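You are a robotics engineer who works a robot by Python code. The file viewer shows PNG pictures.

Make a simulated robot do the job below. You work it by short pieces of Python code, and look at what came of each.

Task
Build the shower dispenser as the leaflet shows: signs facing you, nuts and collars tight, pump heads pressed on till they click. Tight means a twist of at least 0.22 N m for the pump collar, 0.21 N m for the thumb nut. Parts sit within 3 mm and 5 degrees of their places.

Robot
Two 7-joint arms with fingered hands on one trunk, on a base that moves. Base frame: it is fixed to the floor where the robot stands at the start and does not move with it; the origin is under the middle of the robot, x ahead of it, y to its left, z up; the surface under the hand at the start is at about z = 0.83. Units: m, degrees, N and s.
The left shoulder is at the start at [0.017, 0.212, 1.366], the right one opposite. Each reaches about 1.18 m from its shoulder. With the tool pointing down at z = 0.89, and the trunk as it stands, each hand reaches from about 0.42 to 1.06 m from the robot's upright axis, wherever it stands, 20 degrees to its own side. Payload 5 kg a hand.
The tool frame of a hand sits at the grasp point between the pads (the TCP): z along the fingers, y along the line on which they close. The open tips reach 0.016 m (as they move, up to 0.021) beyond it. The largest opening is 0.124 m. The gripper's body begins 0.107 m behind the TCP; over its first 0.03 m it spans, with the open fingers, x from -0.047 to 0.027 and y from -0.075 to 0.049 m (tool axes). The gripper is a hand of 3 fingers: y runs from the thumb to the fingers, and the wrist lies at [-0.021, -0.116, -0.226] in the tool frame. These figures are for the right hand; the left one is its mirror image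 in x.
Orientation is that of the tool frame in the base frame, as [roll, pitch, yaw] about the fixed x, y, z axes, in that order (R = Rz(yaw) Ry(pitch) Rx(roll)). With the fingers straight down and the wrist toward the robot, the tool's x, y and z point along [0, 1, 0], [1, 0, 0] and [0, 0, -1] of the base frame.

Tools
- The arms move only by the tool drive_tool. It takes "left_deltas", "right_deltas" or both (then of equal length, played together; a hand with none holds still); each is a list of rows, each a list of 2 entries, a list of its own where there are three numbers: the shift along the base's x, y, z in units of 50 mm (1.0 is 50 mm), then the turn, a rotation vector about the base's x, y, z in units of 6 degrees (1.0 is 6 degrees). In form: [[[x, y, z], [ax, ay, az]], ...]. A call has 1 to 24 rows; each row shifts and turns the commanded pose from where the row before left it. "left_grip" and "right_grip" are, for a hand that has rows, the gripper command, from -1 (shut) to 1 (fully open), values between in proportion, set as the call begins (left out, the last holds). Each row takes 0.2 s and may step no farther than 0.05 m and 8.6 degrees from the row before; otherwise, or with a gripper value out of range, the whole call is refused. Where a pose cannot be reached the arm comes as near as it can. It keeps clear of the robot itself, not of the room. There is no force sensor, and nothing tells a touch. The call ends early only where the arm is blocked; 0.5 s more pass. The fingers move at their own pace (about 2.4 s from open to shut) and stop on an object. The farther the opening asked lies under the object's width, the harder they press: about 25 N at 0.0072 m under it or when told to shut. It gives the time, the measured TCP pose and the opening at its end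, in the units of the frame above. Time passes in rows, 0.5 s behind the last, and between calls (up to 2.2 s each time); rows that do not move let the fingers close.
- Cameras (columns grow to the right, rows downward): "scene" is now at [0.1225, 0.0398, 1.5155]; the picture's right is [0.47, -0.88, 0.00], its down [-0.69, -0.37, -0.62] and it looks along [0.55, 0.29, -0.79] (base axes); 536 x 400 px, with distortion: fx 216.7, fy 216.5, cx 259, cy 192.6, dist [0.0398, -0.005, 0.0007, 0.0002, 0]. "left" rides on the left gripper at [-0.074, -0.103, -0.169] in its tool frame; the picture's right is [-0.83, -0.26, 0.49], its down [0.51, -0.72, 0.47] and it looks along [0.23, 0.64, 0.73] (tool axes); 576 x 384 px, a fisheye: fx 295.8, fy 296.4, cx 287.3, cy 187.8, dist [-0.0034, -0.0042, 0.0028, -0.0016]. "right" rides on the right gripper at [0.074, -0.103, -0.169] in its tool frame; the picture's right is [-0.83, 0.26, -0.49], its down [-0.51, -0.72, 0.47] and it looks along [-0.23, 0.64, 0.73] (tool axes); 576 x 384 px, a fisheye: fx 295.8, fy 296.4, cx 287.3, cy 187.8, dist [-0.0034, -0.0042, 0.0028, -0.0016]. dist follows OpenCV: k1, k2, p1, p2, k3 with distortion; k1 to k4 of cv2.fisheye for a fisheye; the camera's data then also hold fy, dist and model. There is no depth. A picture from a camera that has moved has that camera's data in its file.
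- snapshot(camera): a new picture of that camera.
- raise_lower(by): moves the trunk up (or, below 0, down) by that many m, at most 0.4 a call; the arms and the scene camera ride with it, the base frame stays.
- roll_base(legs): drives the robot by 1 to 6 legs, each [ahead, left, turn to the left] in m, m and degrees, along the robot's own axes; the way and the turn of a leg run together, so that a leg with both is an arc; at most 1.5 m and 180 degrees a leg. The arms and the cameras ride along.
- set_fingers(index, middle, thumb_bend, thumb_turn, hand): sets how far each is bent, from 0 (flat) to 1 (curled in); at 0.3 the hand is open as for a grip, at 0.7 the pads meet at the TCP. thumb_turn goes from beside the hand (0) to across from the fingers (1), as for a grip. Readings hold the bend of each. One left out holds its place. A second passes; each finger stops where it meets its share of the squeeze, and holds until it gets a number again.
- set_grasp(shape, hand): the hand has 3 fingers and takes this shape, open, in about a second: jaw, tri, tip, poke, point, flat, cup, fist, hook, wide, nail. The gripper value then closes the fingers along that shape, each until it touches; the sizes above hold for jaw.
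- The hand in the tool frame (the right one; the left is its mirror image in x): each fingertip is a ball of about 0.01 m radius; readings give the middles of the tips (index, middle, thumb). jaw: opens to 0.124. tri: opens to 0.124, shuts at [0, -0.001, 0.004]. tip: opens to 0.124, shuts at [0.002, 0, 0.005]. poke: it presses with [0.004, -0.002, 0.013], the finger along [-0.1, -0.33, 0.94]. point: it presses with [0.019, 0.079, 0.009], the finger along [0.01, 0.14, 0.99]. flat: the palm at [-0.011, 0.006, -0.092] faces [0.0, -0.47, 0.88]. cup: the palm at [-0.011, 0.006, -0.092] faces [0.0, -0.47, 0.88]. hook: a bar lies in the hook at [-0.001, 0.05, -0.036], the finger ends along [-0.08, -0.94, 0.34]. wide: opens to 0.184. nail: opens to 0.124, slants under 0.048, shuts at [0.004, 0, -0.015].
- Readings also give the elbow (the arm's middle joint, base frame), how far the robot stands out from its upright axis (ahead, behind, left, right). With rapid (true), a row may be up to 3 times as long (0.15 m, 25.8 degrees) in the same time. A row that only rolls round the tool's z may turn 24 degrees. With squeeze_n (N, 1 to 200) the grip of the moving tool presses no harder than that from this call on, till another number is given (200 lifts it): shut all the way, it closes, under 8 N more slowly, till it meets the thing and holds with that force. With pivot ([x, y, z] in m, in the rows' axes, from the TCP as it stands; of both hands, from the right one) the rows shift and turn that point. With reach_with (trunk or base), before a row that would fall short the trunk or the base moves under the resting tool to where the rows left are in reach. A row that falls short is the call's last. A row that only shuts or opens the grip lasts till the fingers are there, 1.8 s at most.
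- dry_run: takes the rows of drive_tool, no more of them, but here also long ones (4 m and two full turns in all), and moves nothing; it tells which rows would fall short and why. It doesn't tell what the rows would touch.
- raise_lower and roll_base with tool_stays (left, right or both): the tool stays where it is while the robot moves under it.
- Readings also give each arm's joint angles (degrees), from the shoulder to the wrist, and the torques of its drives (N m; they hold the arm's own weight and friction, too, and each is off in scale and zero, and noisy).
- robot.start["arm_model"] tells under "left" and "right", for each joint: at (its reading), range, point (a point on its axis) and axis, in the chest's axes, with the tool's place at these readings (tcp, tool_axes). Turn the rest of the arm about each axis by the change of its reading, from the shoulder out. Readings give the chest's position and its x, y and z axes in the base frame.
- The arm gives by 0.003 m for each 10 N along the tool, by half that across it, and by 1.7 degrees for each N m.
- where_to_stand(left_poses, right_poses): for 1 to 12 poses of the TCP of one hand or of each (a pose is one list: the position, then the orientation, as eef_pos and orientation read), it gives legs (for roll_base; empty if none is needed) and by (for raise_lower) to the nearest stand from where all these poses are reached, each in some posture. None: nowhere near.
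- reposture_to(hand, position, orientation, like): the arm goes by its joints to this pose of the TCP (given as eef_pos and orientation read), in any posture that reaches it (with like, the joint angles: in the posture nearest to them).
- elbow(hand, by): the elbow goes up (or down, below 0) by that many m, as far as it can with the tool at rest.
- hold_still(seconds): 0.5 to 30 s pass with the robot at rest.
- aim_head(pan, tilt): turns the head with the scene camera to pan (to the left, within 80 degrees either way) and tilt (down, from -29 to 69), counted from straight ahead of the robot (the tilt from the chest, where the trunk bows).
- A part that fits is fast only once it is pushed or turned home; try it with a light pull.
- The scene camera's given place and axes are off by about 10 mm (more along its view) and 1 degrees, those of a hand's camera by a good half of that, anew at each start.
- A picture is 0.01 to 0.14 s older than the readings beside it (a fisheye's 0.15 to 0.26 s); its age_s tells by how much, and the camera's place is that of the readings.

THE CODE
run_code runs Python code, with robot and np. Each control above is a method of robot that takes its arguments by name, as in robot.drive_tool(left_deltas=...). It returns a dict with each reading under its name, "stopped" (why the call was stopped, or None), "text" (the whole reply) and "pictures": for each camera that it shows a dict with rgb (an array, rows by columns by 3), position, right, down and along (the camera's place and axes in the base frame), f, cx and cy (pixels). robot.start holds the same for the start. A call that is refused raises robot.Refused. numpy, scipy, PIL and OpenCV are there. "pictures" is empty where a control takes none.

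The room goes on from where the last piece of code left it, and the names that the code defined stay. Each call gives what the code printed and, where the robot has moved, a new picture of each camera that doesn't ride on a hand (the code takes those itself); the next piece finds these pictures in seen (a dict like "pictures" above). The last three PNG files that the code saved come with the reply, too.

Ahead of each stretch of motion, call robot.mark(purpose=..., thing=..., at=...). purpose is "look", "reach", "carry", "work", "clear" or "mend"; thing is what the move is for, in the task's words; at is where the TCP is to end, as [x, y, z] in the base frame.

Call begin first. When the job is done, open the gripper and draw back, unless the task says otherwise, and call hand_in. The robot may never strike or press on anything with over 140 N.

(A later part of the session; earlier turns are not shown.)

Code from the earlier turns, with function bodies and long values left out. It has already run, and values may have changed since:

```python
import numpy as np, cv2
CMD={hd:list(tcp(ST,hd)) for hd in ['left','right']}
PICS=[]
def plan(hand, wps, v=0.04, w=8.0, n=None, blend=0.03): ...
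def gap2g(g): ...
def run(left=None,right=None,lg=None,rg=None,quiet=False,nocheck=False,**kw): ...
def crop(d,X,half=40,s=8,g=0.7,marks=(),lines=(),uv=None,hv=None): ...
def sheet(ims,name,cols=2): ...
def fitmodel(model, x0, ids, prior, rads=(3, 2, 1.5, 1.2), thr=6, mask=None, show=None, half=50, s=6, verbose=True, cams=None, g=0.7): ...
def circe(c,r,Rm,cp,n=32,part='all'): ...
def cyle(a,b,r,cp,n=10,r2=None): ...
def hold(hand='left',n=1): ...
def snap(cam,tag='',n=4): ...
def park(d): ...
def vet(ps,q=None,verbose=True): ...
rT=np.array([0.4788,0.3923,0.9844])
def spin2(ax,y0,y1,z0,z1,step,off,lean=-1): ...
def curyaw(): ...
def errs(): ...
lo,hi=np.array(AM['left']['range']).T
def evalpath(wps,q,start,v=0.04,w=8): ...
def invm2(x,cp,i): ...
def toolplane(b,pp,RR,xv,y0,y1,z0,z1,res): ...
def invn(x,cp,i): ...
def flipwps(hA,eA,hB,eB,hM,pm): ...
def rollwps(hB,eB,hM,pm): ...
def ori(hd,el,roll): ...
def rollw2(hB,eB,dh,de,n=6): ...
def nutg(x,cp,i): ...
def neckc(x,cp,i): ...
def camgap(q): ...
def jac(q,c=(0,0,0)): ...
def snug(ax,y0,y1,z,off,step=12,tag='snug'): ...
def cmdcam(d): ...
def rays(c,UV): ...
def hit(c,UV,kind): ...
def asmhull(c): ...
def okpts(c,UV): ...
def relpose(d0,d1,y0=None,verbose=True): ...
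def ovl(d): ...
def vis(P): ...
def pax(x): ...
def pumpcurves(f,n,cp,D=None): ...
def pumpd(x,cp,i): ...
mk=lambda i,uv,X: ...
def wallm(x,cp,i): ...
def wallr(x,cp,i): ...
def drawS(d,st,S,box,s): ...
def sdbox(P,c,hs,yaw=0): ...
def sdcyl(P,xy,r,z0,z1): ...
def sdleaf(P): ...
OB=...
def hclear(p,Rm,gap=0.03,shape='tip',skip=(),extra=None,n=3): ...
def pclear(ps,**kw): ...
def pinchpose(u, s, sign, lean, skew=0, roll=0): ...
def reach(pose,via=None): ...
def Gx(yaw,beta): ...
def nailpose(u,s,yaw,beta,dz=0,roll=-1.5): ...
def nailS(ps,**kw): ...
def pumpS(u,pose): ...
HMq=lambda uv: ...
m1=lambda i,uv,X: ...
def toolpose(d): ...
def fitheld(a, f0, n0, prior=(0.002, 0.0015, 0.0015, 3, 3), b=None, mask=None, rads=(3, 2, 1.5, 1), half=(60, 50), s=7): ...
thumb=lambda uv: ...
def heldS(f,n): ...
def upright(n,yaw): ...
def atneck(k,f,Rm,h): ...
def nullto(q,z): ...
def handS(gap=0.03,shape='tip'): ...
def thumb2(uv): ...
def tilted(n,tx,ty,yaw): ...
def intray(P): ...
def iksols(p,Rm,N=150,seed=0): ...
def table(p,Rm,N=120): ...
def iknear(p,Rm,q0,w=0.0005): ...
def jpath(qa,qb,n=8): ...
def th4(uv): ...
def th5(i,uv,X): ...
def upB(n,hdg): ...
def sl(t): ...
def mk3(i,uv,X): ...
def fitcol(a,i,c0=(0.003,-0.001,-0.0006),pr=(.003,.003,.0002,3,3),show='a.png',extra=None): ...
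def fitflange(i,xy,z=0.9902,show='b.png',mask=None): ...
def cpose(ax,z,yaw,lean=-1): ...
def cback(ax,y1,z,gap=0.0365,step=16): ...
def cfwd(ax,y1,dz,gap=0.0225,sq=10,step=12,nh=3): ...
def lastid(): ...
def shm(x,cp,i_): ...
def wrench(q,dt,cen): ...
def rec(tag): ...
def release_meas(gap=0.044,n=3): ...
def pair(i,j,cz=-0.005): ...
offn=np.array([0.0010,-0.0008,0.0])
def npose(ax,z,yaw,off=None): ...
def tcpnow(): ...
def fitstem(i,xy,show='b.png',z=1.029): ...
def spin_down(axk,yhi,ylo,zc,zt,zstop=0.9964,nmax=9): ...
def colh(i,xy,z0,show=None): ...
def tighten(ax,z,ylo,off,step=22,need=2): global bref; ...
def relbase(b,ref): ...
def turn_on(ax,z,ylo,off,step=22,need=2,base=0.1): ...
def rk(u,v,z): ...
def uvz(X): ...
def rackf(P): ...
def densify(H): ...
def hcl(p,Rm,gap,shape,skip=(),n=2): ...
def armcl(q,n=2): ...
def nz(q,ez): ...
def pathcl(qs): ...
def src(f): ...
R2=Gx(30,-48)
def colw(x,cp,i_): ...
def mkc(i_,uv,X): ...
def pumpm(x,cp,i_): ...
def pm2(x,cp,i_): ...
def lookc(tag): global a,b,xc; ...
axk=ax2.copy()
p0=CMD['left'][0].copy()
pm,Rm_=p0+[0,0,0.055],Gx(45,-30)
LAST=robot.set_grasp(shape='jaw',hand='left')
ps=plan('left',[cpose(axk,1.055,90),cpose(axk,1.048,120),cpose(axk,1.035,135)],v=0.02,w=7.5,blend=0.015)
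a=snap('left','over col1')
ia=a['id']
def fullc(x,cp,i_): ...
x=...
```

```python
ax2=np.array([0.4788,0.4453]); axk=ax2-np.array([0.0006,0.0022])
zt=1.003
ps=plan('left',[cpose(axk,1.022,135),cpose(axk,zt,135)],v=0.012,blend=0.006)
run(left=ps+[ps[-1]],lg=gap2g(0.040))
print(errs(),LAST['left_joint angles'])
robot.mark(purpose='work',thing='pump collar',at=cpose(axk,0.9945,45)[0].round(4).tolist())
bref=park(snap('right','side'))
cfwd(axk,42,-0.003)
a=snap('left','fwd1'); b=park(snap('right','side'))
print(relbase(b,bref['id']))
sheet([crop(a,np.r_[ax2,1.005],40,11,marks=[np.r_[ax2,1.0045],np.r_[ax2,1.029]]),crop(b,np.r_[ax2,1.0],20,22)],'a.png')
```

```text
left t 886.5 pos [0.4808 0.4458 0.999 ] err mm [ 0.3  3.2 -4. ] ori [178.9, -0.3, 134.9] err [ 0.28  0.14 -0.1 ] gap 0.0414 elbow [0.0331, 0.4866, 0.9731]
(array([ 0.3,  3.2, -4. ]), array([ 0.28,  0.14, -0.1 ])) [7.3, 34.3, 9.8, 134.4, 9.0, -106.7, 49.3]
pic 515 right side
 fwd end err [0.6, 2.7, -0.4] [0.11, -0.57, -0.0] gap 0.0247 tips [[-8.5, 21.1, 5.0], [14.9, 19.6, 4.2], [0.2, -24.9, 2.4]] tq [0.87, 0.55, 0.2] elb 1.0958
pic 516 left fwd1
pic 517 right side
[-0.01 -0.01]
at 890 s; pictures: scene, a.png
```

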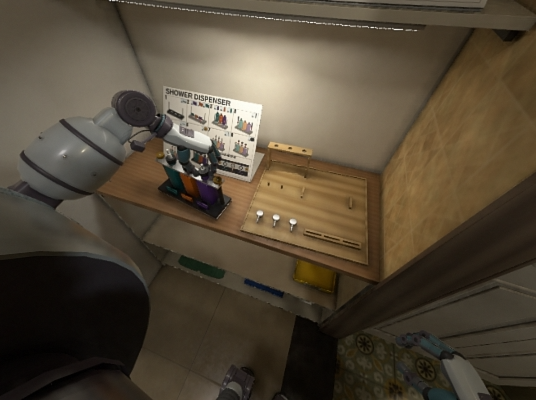

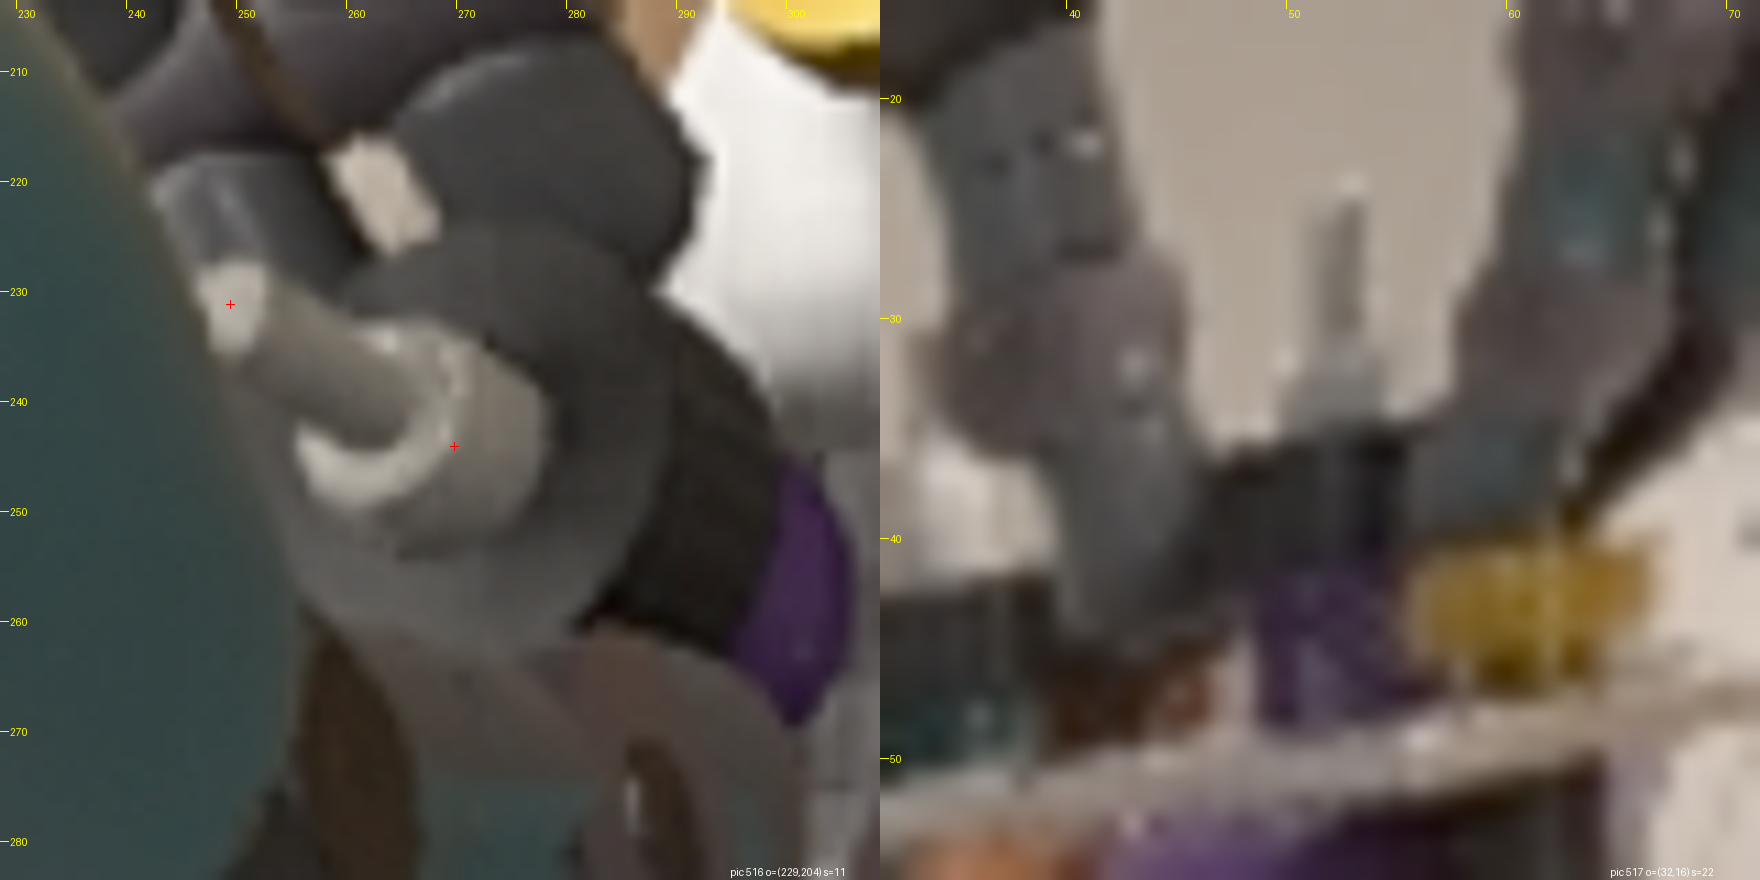

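```python
axk=axk+np.array([0,-0.0004])
zt=1.003; zc=1.0042
for k in range(3):
    zt-=0.0006
    cback(axk,137,zt)
    a=snap('left','back'); x=colh(lastid(),ax2,zc,show='b.png'); print(x); zc=x[2]
    if k<2: cfwd(axk,40,-0.0022)
b=park(snap('right','side')); print(relbase(b,bref['id']))
sheet([crop(a,np.r_[ax2,1.005],40,11),crop(b,np.r_[ax2,1.0],20,22)],'a.png')
```

```text
left t 893.4 pos [0.4797 0.4437 1.0004] err mm [-0.8  1.4 -2. ] ori [178.7, 0.3, 136.8] err [ 0.01 -0.42 -0.2 ] gap 0.0361 elbow [0.0301, 0.4958, 0.9779]
pic 518 left back
[0.4785 0.4463 1.0021]
 fwd end err [-0.8, 3.9, -2.1] [0.12, -0.29, 0.3] gap 0.0268 tips [[-8.1, 21.8, 5.2], [15.7, 21.6, 3.2], [-0.3, -23.1, 2.8]] tq [1.02, 0.55, 0.23] elb 1.1125
left t 900.2 pos [0.481  0.4448 0.9991] err mm [ 0.5  2.5 -2.7] ori [178.9, 0.2, 137.1] err [-0.06 -0.21  0.1 ] gap 0.0359 elbow [0.0315, 0.5085, 0.9891]
pic 519 left back
[0.4788 0.4449 1.0011]
 fwd end err [0.9, 3.1, -1.0] [0.21, -0.09, 0.1] gap 0.0257 tips [[-7.5, 22.6, 4.4], [15.8, 20.8, 4.3], [0.3, -24.1, 2.9]] tq [1.63, 0.8, 0.3] elb 1.1222
left t 907.4 pos [0.4816 0.4442 1.0005] err mm [ 1.1  1.9 -0.7] ori [179.0, 0.0, 136.9] err [-0.   0.  -0.1] gap 0.0361 elbow [0.0318, 0.5205, 0.9982]
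pic 520 left back
[0.4798 0.4467 1.0004]
pic 521 right side
[ 0.01 -0.03]
at 907 s; pictures: scene, b.png, a.png
```

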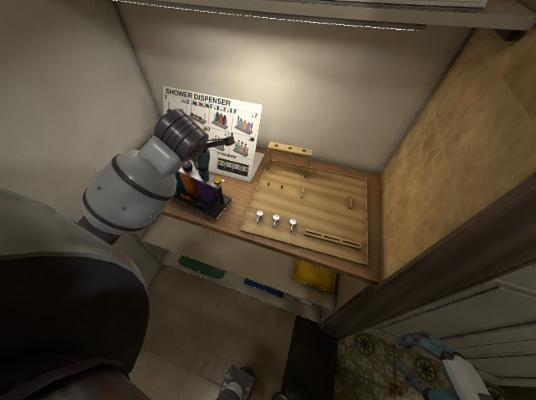

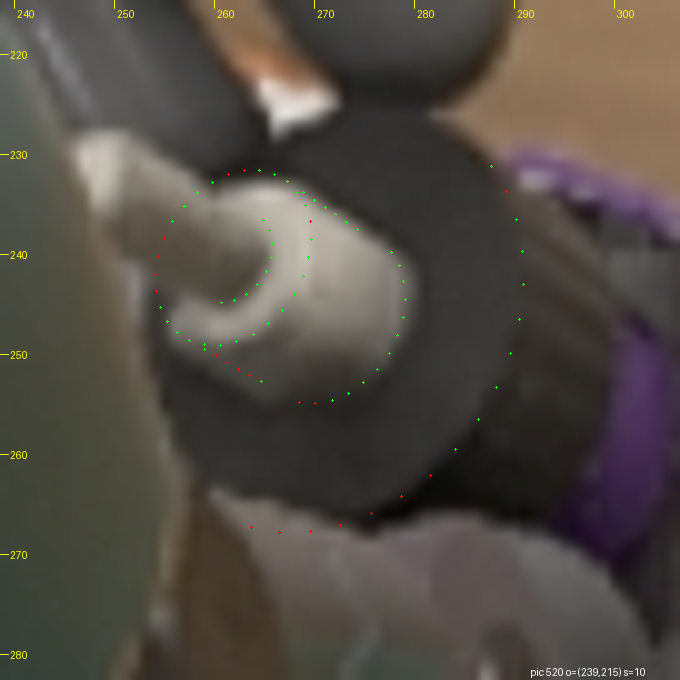

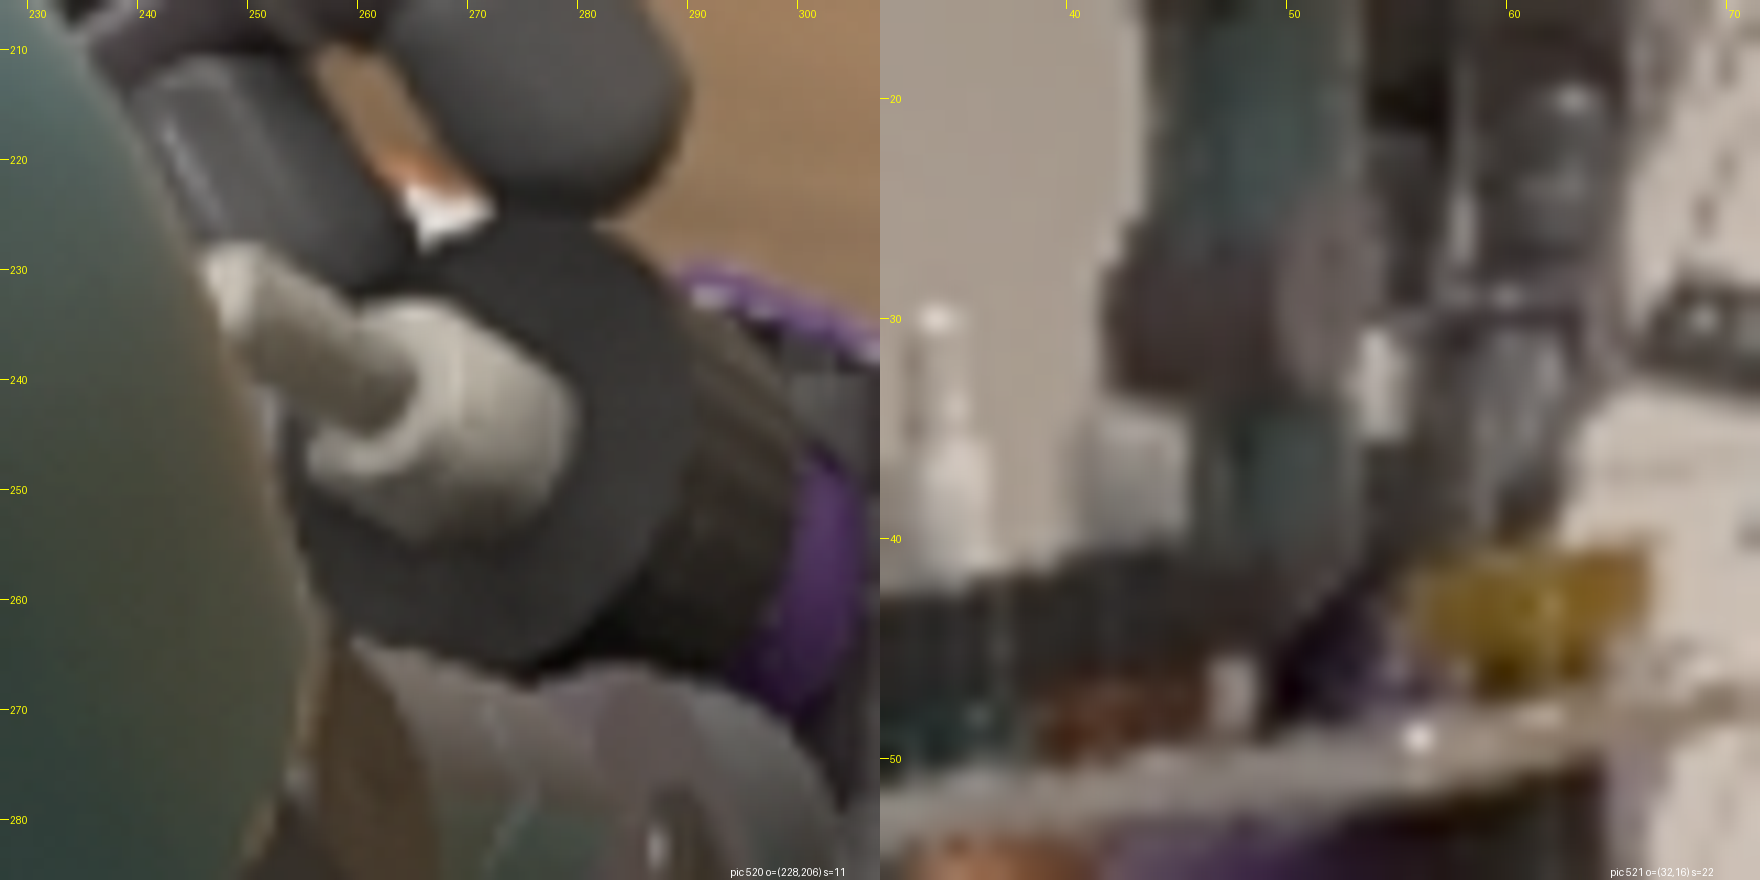

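```python
def spin_down2(axc,axt,yhi,ylo,zc,zt,zstop=0.9964,nmax=9):
    per=0.003*(yhi-ylo)/360
    for k in range(nmax):
        cfwd(axc,ylo,-0.001)
        drag=LAST['left_fingertips'][2][0]
        zt=max(zt-per,0.9935)
        cback(axc,yhi,zt,gap=0.0365 if abs(drag)<0.004 else 0.043)
        a=snap('left','back'); x=colh(lastid(),axt,zc-per,show='b.png')
        zc=0.5*(zc-per)+0.5*x[2]; print(x,'zc %.4f'%zc)
        if abs(drag)>0.004 or zc<zstop or np.abs(errs()[0][:2]-[0.4,2.4]).max()>3.5: break
    return zc,zt
zt=1.0005
zc,zt=spin_down2(axk,ax2,138,40,1.0004,zt,nmax=6)
b=park(snap('right','side')); print(relbase(b,bref['id']))
```

```text
fwd end err [1.1, 3.3, -1.0] [0.08, 0.06, 0.1] gap 0.0271 tips [[-9.3, 22.1, 5.2], [15.9, 22.1, 4.0], [-0.2, -23.9, 2.7]] tq [1.35, 0.67, 0.28] elb 1.1356
left t 914.4 pos [0.4817 0.4444 0.9975] err mm [ 1.1  2.1 -2.2] ori [179.0, 0.5, 138.0] err [-0.33 -0.37 -0.  ] gap 0.0368 elbow [0.0286, 0.5301, 1.0037]
pic 522 left back
[0.4801 0.4449 0.9996] zc 0.9996
 fwd end err [0.7, 3.9, -2.5] [0.04, -0.36, -0.2] gap 0.0249 tips [[-8.3, 22.7, 4.5], [15.9, 23.0, 4.1], [-0.7, -23.7, 4.0]] tq [1.21, 1.03, 0.25] elb 1.15
left t 921.4 pos [0.4806 0.4445 0.9965] err mm [ 0.   2.2 -2.4] ori [179.0, 0.4, 138.0] err [-0.27 -0.3  -0.  ] gap 0.0346 elbow [0.0262, 0.5421, 1.0172]
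pic 523 left back
[0.4789 0.4459 0.9989] zc 0.9988
 fwd end err [1.3, 3.6, -2.3] [0.19, -0.23, 0.0] gap 0.0256 tips [[-8.7, 20.9, 4.6], [16.0, 22.3, 4.6], [-0.3, -23.9, 4.0]] tq [1.15, 0.91, 0.29] elb 1.1684
left t 928.2 pos [0.4818 0.4439 0.9953] err mm [ 1.2  1.6 -2.8] ori [178.8, 0.5, 138.3] err [-0.18 -0.51  0.3 ] gap 0.0375 elbow [0.0272, 0.5584, 1.0327]
pic 524 left back
[0.4799 0.4452 0.9986] zc 0.9983
 fwd end err [1.8, 2.8, -2.0] [0.28, -0.02, 0.0] gap 0.0263 tips [[-8.1, 22.0, 5.7], [16.5, 21.1, 4.1], [-0.1, -25.8, 2.9]] tq [0.86, 0.62, 0.22] elb 1.1913
left t 935.3 pos [0.4806 0.4456 0.9935] err mm [ 0.   3.3 -3.8] ori [178.8, 0.0, 137.9] err [ 0.15 -0.13 -0.1 ] gap 0.0358 elbow [0.0258, 0.5709, 1.0477]
pic 525 left back
[0.4792 0.4458 0.9975] zc 0.9975
 fwd end err [-0.6, 3.4, -2.8] [0.05, -0.22, 0.1] gap 0.0264 tips [[-9.2, 21.2, 4.7], [15.3, 21.6, 3.8], [0.0, -25.1, 2.6]] tq [1.29, 0.65, 0.32] elb 1.2073
left t 942.2 pos [0.4811 0.4446 0.9937] err mm [ 0.5  2.3 -2.7] ori [178.8, 0.1, 138.2] err [ 0.08 -0.21  0.2 ] gap 0.036 elbow [0.0275, 0.5866, 1.0648]
pic 526 left back
[0.4798 0.4455 0.9967] zc 0.9967
 fwd end err [1.1, 3.7, -2.1] [0.18, -0.37, -0.1] gap 0.0267 tips [[-7.6, 22.6, 4.7], [15.8, 22.7, 4.0], [1.2, -24.6, 2.7]] tq [0.98, 0.78, 0.16] elb 1.2296
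left t 949.3 pos [0.481  0.4457 0.9937] err mm [ 0.4  3.4 -1.9] ori [178.9, 0.2, 138.1] err [-0.06 -0.22  0.1 ] gap 0.0357 elbow [0.0292, 0.6008, 1.0862]
pic 527 left back
[0.4794 0.4462 0.9957] zc 0.9958
pic 528 right side
[0.11 0.01]
at 949 s; pictures: scene, b.png
```

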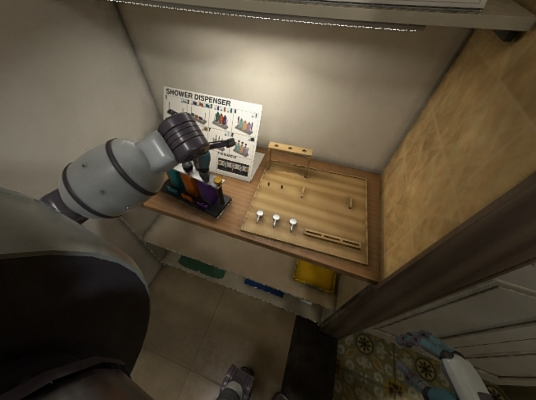

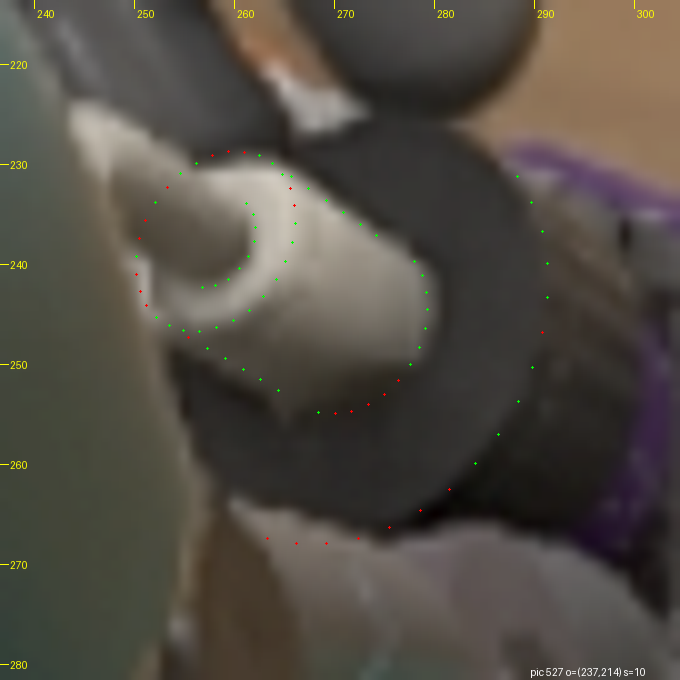

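```python
axk=axk+np.array([0,-0.0005])
zc,zt=spin_down2(axk,ax2,138,40,zc,zt,nmax=1)
b=park(snap('right','side')); print(relbase(b,bref['id']), LAST['left_joint angles'])
for i in range(440,500):
    d=PICS[i]
    if d.get('tag')=='back':
        ax_=np.array([0.4803,0.5178]) if abs(d['st']['left_eef_pos'][1]-0.518)<0.02 else np.array([0.4807,0.5897])
        print(i,d['st']['left_eef_pos'],colh(i,ax_,d['st']['left_eef_pos'][2]+0.002).round(4))
```

```text
fwd end err [0.9, 4.9, -1.8] [-0.15, -0.13, -0.1] gap 0.0283 tips [[-8.7, 24.1, 3.9], [15.6, 22.1, 3.9], [0.3, -23.8, 2.7]] tq [1.35, 0.78, 0.26] elb 1.2647
left t 956.3 pos [0.4827 0.4441 0.9915] err mm [ 2.1  2.3 -3.3] ori [178.8, 0.3, 138.2] err [-0.05 -0.36  0.2 ] gap 0.0368 elbow [0.0322, 0.6146, 1.1102]
pic 529 left back
[0.481  0.4466 0.9946] zc 0.9948
pic 530 right side
[ 0.07 -0.11] [5.8, 58.1, -2.9, 133.8, 22.2, -100.6, 78.1]
466 [0.4838, 0.5157, 1.0013] [0.4806 0.518  1.0031]
467 [0.4826, 0.5161, 0.9978] [0.4794 0.5176 1.0021]
468 [0.4827, 0.5158, 0.9966] [0.4803 0.5174 1.0012]
469 [0.4831, 0.5163, 0.9972] [0.4791 0.5172 1.0001]
470 [0.4842, 0.5174, 0.9954] [0.4788 0.5183 0.9992]
471 [0.4833, 0.5175, 0.9927] [0.4798 0.5178 0.9983]
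472 [0.4837, 0.5168, 0.9937] [0.48   0.5177 0.9965]
473 [0.4825, 0.5189, 0.9924] [0.4804 0.5189 0.996 ]
474 [0.4825, 0.5177, 0.9923] [0.4808 0.5189 0.9947]
485 [0.4824, 0.5178, 0.9929] [0.4796 0.5179 0.9937]
at 956 s; pictures: scene, b.png
```

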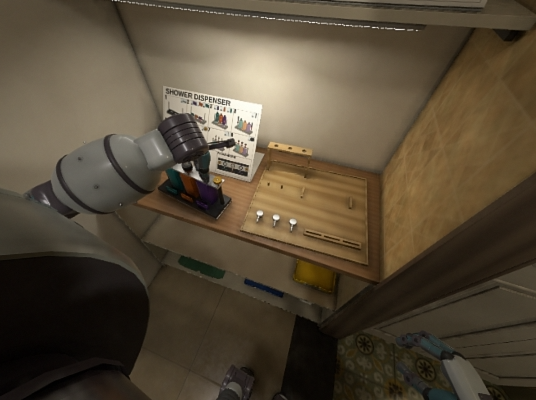

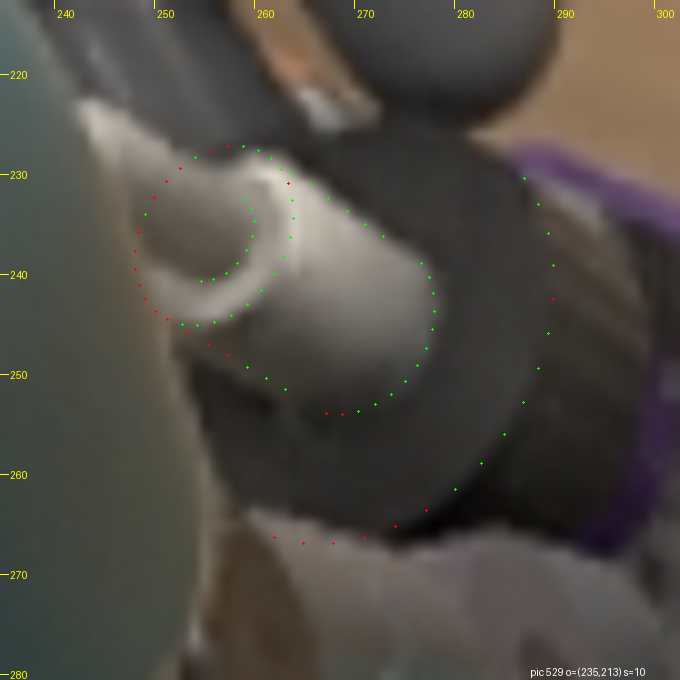

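```python
axk=np.array([0.4785,0.4425]); offk=np.array([0.0017,-0.0013,0]); zt=0.9948
bref=park(snap('right'))
run(left=[cpose(axk,zt,138)]*4,lg=-1,squeeze_n=25,quiet=True)
rec('gripped')
cnt=turn_on(axk,zt,42,offk,step=24,need=2,base=0.1); print(cnt)
```

```text
pic 531 right 
pic 532 right side
gripped yaw 138 err [2.2, 4.1, -2.4] [0.22, -0.2, 0.1] gap 0.0256 tips [[-8.8, 22.3, 6.0], [16.6, 21.4, 5.2], [-0.4, -23.3, 3.6]] tq [-1.01, 0.2, 0.21] base [0.02 0.01]
pic 533 right side
firm yaw 114 err [1.4, 2.4, -3.0] [0.05, 0.13, 0.2] gap 0.0252 tips [[-7.7, 21.3, 4.2], [15.7, 19.9, 4.6], [-0.5, -22.4, 3.4]] tq [-1.2, 0.93, 0.24] base [0.11 0.26]
pic 534 right side
firm yaw 90 err [0.0, 3.8, -3.0] [0.2, 0.0, 0.1] gap 0.0242 tips [[-8.3, 22.2, 4.9], [16.1, 20.0, 4.6], [-0.1, -24.4, 2.2]] tq [-0.94, 1.39, 0.19] base [0.02 0.16]
pic 535 right side
firm yaw 66 err [1.1, 3.3, -3.3] [0.13, 0.05, 0.1] gap 0.025 tips [[-8.9, 20.4, 4.3], [14.2, 21.2, 4.0], [0.1, -22.4, 3.0]] tq [0.11, 1.41, 0.24] base [0.1  0.29]
pic 536 right side
firm yaw 42 err [0.6, 4.6, -4.3] [0.28, -0.16, 0.2] gap 0.0245 tips [[-8.5, 21.4, 4.6], [16.2, 20.8, 4.1], [0.1, -22.4, 3.0]] tq [0.76, 0.97, 0.16] base [0.   0.14]
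0
at 963 s; pictures: scene
```

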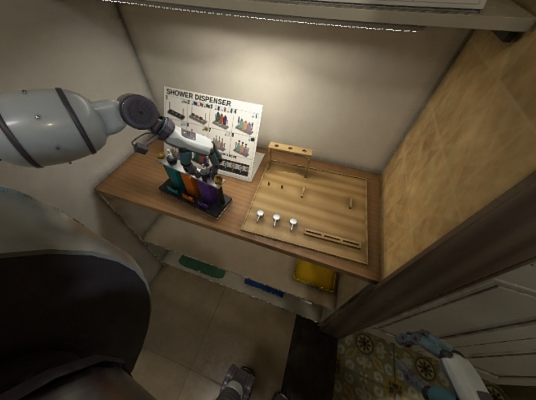

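```python
print(LAST['left_joint angles'],LAST['left_elbow'])
d,Q=evalpath([cpose(axk,zt,y) for y in (70,100,138,100,70,40)],LAST['left_joint angles'],CMD['left']); print(d,Q[-1].round(),pathcl(Q))
zt=0.9945
cback(axk,138,zt,gap=0.039)
a=snap('left','back'); print(colh(lastid(),ax2,0.994,show='b.png'))
```

```text
[-22.8, 78.2, 19.9, 117.0, 95.0, -49.5, -33.8] [-0.0023, 0.6825, 1.2757]
{'marg': np.float64(10.0), 'q6': np.float64(46.0), 'elb': (np.float64(1.14), np.float64(1.3)), 'err': np.float64(0.0), 'cl': array([0.12, 0.17, 0.06, 0.27]), 'trav': np.float64(676.0), 'n': 26} [-28.  81.  23. 117.  99. -48. -37.] [(0.084, 'left', 8, 23), (0.14, 'pumpM', 0, 25), (0.142, 'pumpL', 0, 25)]
left t 966.6 pos [0.4808 0.4448 0.9924] err mm [ 0.2  2.5 -2.1] ori [178.8, 0.2, 137.8] err [ 0.01 -0.28 -0.2 ] gap 0.0392 elbow [0.0377, 0.6344, 1.1453]
pic 537 left back
[0.4794 0.4463 0.9948]
at 967 s; pictures: scene, b.png
```

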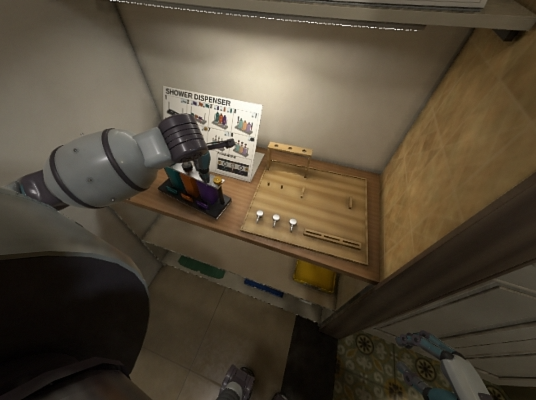

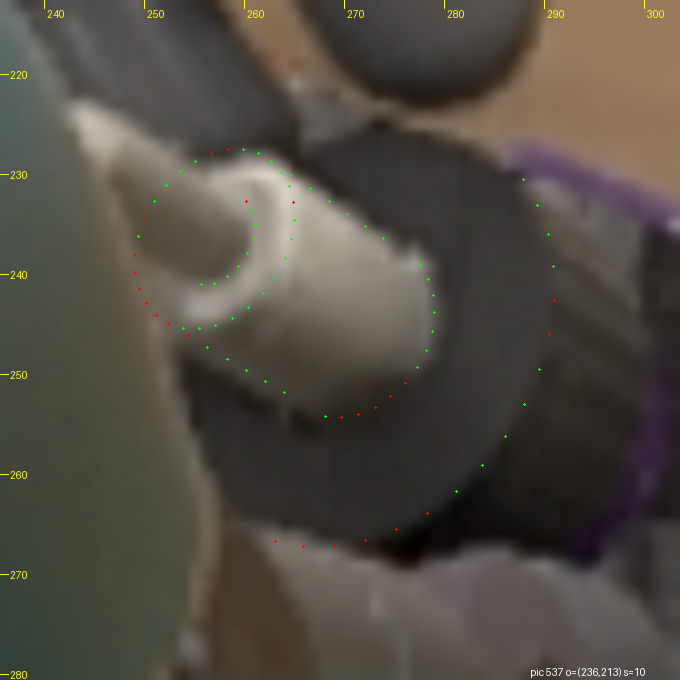

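```python
bref=park(snap('right'))
run(left=hold('left',4),lg=-1,squeeze_n=25,quiet=True)
rec('gripped')
cnt=turn_on(axk,zt,42,offk,step=22,need=2,base=0.1); print(cnt)
```

```text
pic 538 right 
pic 539 right side
gripped yaw 138 err [0.2, 2.6, -2.6] [0.08, -0.21, -0.3] gap 0.0264 tips [[-9.1, 23.1, 5.4], [15.9, 22.0, 5.0], [0.3, -21.8, 2.8]] tq [-1.26, 0.11, 0.21] base [0.02 0.01]
pic 540 right side
firm yaw 116 err [0.2, 2.8, -2.3] [0.14, 0.18, 0.1] gap 0.0239 tips [[-10.5, 21.9, 5.5], [16.7, 20.8, 5.0], [-0.7, -22.7, 2.8]] tq [-1.38, 1.04, 0.24] base [0.09 0.  ]
pic 541 right side
firm yaw 94 err [0.2, 1.6, -3.7] [0.2, 0.01, 0.1] gap 0.0236 tips [[-10.5, 21.9, 5.5], [16.7, 20.8, 5.0], [-1.0, -23.8, 3.2]] tq [-1.02, 1.77, 0.33] base [0.   0.24]
pic 542 right side
firm yaw 72 err [0.6, 2.4, -3.9] [-0.06, -0.19, 0.2] gap 0.0234 tips [[-10.5, 21.9, 5.5], [16.2, 19.5, 5.3], [-1.7, -22.1, 3.5]] tq [-0.11, 1.74, 0.14] base [0.07 0.16]
pic 543 right side
firm yaw 50 err [1.6, 4.6, -1.7] [0.18, -0.41, 0.2] gap 0.0233 tips [[-8.2, 22.4, 5.0], [15.5, 19.0, 3.5], [-4.6, -21.6, 3.8]] tq [0.83, 1.6, 0.08] base [-0.    0.13]
pic 544 right side
firm yaw 42 err [1.8, 4.6, -2.1] [0.13, -0.15, 0.6] gap 0.0242 tips [[-8.2, 22.4, 5.0], [15.5, 19.0, 3.5], [-5.0, -22.8, 3.1]] tq [0.99, 1.32, -0.05] base [0.03 0.24]
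1
at 973 s; pictures: scene
```

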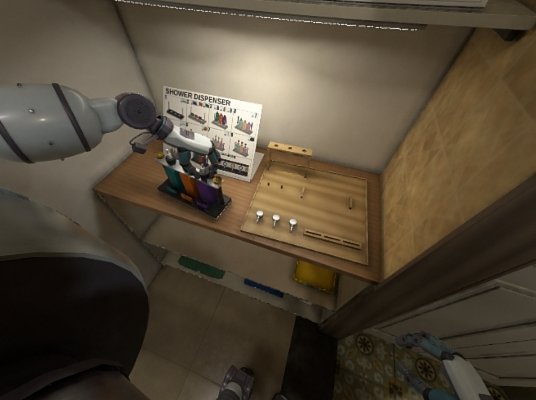

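```python
a0,a1=release_meas(0.042); pair(a0['id'],a1['id'])
y0=curyaw()
ps=spin2(axk,y0,112,zt,zt,16,offk)
run(left=ps+[ps[-1]])
bref=park(snap('right'))
run(left=hold('left',5),lg=-1,squeeze_n=25,quiet=True)
rec('gripped')
cnt=turn_on(axk,zt,56,offk,step=14,need=2,base=0.35); print(cnt)
```

```text
pic 545 left loaded
pic 546 left unloaded
ori [179.   -0.2  42.6] [179.   -0.2  41.9] dp [-0.2  0.1 -1.7] dq [ 0.1  0.1 -0.2 -0.1  0.5 -0.2 -0.7]
dtq [ 1.47  1.45  0.73  1.3   0.23  0.59 -0.28] Fx,Fy,Mz [ 2.54 -2.46 -0.42]
545 546 dt [ 1.47  1.45  0.73  1.3   0.23  0.59 -0.28] dq [-0.1 -0.1  0.2  0.1 -0.5  0.2  0.7] 
    F [ 2.4 -2.3  0.6] M [ 0.    0.   -0.41] sdMz 0.14
left t 976.7 pos [0.4807 0.4456 0.992 ] err mm [ 0.4  4.2 -2.5] ori [179.1, 0.1, 112.0] err [-0.13  0.06 -0.  ] gap 0.0439 elbow [0.0031, 0.6793, 1.2527]
pic 547 right 
pic 548 right side
gripped yaw 112 err [0.6, 4.0, -2.9] [-0.07, 0.19, 0.0] gap 0.0267 tips [[-7.8, 20.2, 3.7], [15.9, 18.4, 4.3], [-0.8, -25.0, 2.8]] tq [-1.01, 0.41, 0.19] base [ 0.01 -0.  ]
pic 549 right side
firm yaw 98 err [0.9, 5.0, -2.4] [-0.1, -0.01, 0.5] gap 0.0243 tips [[-8.3, 21.2, 5.4], [16.4, 16.4, 4.4], [-4.2, -23.5, 1.9]] tq [-0.77, 0.78, -0.01] base [-0.02  0.  ]
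pic 550 right side
firm yaw 84 err [0.6, 5.3, -2.5] [0.1, -0.01, 0.6] gap 0.0239 tips [[-8.5, 21.5, 4.7], [17.3, 16.1, 3.3], [-4.0, -23.9, 2.9]] tq [0.37, 1.78, 0.14] base [0.03 0.07]
pic 551 right side
firm yaw 70 err [1.9, 8.7, -2.5] [0.22, 0.03, 0.8] gap 0.0223 tips [[-10.1, 21.6, 4.6], [16.5, 12.8, 3.9], [6.0, -22.1, 2.6]] tq [2.76, 1.76, 0.47] base [-0.01  0.01]
1
at 982 s; pictures: scene
```

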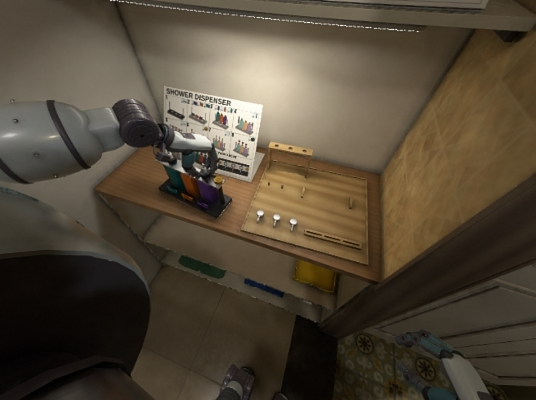

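```python
a0,a1=release_meas(0.046,n=4); pair(a0['id'],a1['id'])
b=park(snap('right','side')); print(relbase(b,bref['id']), relbase(b,507), errs(), LAST['left_fingertips'])
print(colh(a1['id'],ax2,0.994,show='b.png'))
sheet([crop(a0,np.r_[ax2,0.995],45,10),crop(a1,np.r_[ax2,0.995],45,10)],'a.png')
```

```text
pic 552 left loaded
pic 553 left unloaded
ori [179.1  -0.2  70.8] [179.1  -0.2  69.8] dp [-0.7 -5.7 -1.1] dq [-0.1  0.   0.   0.2  0.7  0.2 -0.9]
dtq [-1.2   0.54 -3.41  7.8   2.73  0.73  0.27] Fx,Fy,Mz [ -4.4  -12.52  -0.4 ]
552 553 dt [-1.2   0.54 -3.41  7.8   2.73  0.73  0.27] dq [ 0.1  0.   0.  -0.2 -0.7 -0.2  0.9] 
    F [ -4.3 -12.2   0.1] M [-0.    0.   -0.43] sdMz 0.14
pic 554 right side
[ 0.   -0.01] [-0.01 -0.01] (array([ 1.2,  3. , -3.6]), array([ 0.22,  0.03, -0.2 ])) [[-0.0092, 0.0317, 0.0051], [0.016, 0.0329, 0.004], [-0.0003, -0.034, 0.0039]]
[0.4808 0.4457 0.994 ]
at 984 s; pictures: scene, b.png, a.png
```

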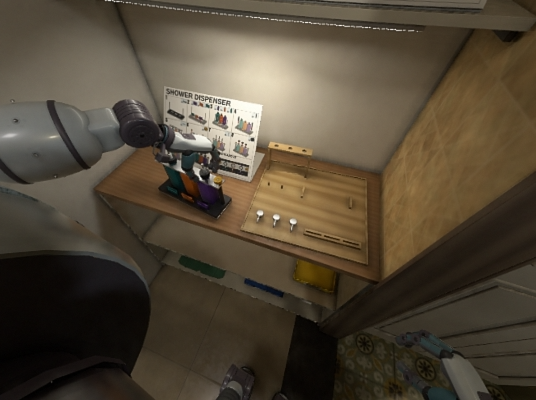

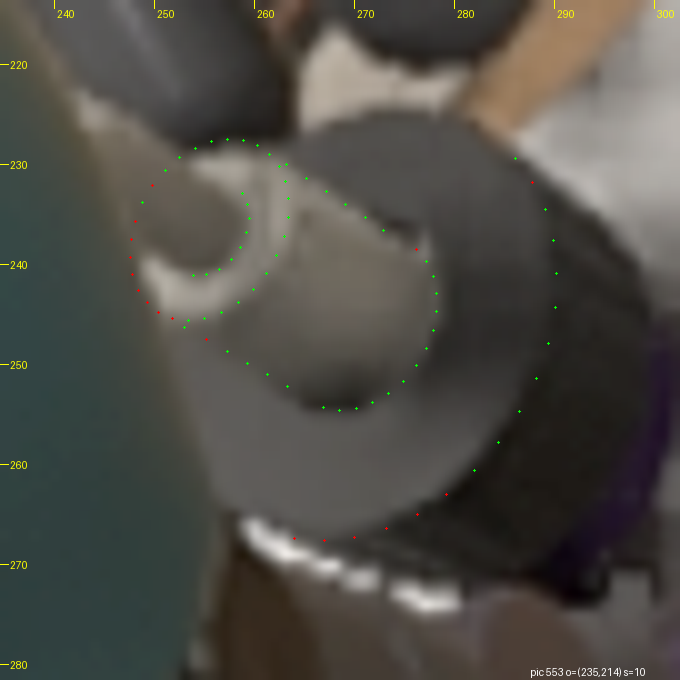

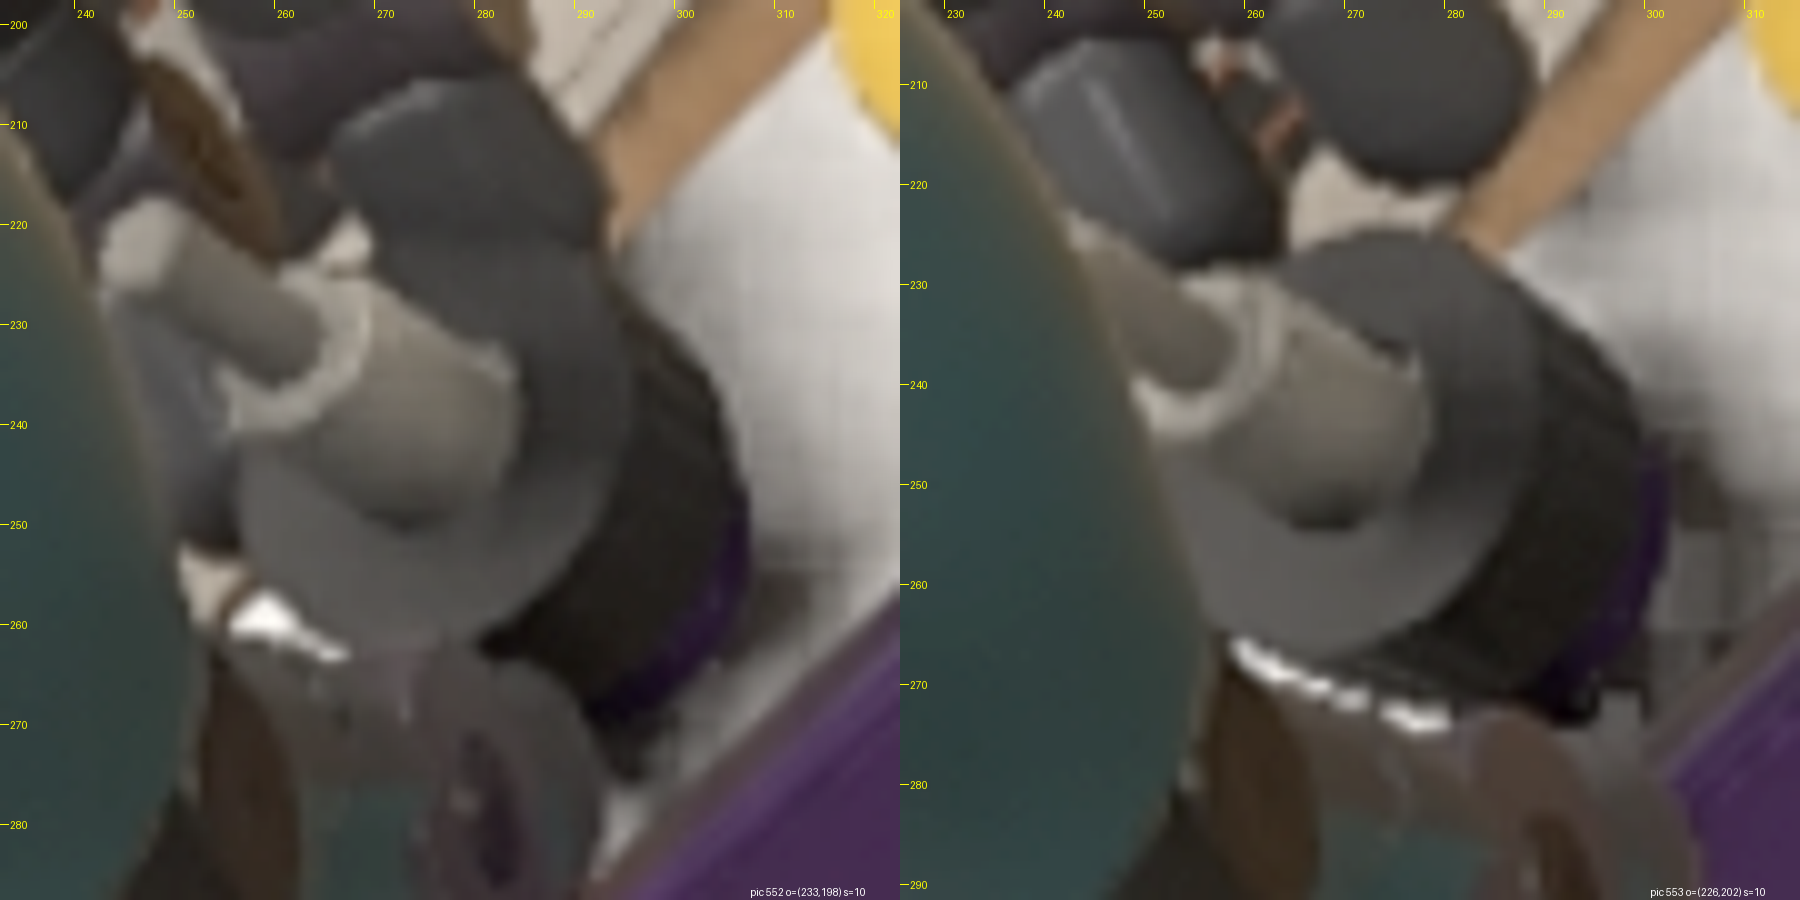

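```python
print(rT, offn)
OB['colR']=lambda P:sdcyl(P,(0.4793,0.4457),0.0168,0.978,0.995)
try: print(OB['colR'](np.array([[0.4793,0.4457,1.0],[0.51,0.4457,0.99]])))
except Exception as e: print(e)
sheet([crop(PICS[i],np.r_[0.479,0.393,0.987],30,10,marks=[np.r_[0.479,0.393,0.987]]) for i in (505,514,516,553,546,537)],'a.png',cols=3)
```

```text
[0.4788 0.3923 0.9844] [ 0.001  -0.0008  0.    ]
[0.005  0.0139]
at 984 s; pictures: a.png
```

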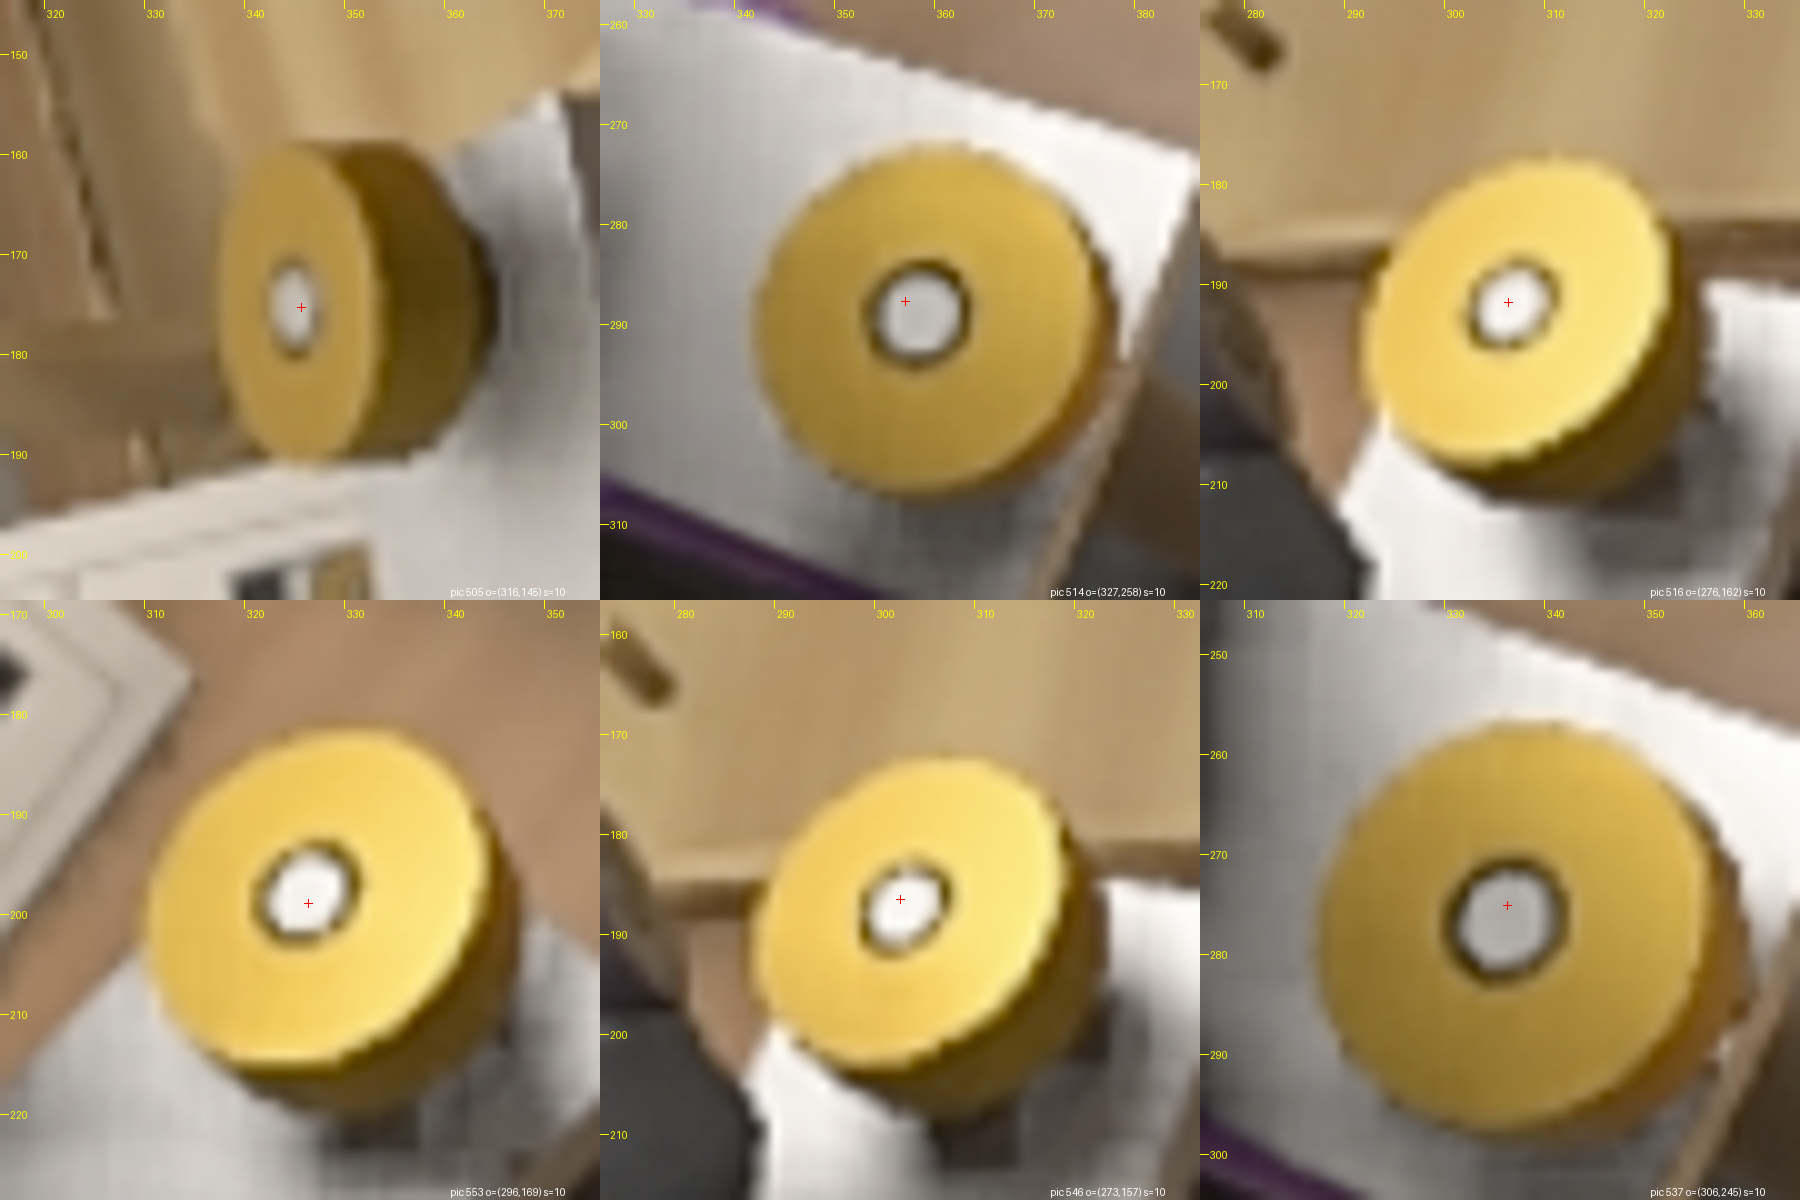

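```python
nR=np.array([0.4790,0.3927]); e0=np.array([0.0008,0.0031]); axn=nR-e0; zn=0.9895
wps=[cpose(axk+[0,-0.002],0.9955,86),npose(0.5*(axk+axn),0.994,92),npose(axn+[0,0.003],0.991,100),npose(axn,zn,120)]
ps=plan('left',wps,v=0.014,w=7.5,blend=0.008)
psa=[(p+np.r_[e0,-0.003],Rm) for p,Rm in ps]
print(len(ps),pclear(psa,gap=0.046,shape='jaw'))
d,Q=evalpath(wps+[npose(axn,zn,y) for y in (90,60)],LAST['left_joint angles'],CMD['left']); print(d,Q[-1].round(),pathcl(Q))
for y in (130,120,110,70,60,50): print(y,hclear(*npose(nR,0.9865,y),gap=0.026,shape='jaw',skip=('nutR',)))
```

```text
10 [(0.0032, 'plate', 16, 9), (0.0048, 'colR', 16, 9), (0.0084, 'nutR', 5, 6), (0.0086, 'bottles', 16, 9)]
{'marg': np.float64(7.0), 'q6': np.float64(12.0), 'elb': (np.float64(1.19), np.float64(1.52)), 'err': np.float64(0.0), 'cl': array([0.13, 0.21, 0.06, 0.28]), 'trav': np.float64(455.0), 'n': 15} [-15. 114. -12. 127.  45. -12.  49.] [(0.086, 'left', 8, 0), (0.147, 'pumpR', 0, 14), (0.152, 'pumpM', 0, 14)]
130 [(0.0006, 'colR', 16), (0.003, 'plate', 0), (0.0048, 'neck2', 16)]
120 [(0.003, 'plate', 16), (0.0041, 'colR', 16), (0.0081, 'neck2', 16)]
110 [(0.003, 'plate', 16), (0.0083, 'colR', 16), (0.0084, 'bottles', 16)]
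70 [(0.003, 'plate', 0), (0.0085, 'bottles', 0), (0.0239, 'colR', 5)]
60 [(0.003, 'plate', 0), (0.0086, 'bottles', 5), (0.0199, 'colR', 5)]
50 [(0.0032, 'plate', 5), (0.0086, 'bottles', 5), (0.0147, 'colR', 6)]
at 984 s; pictures: none, as the robot has not moved
```

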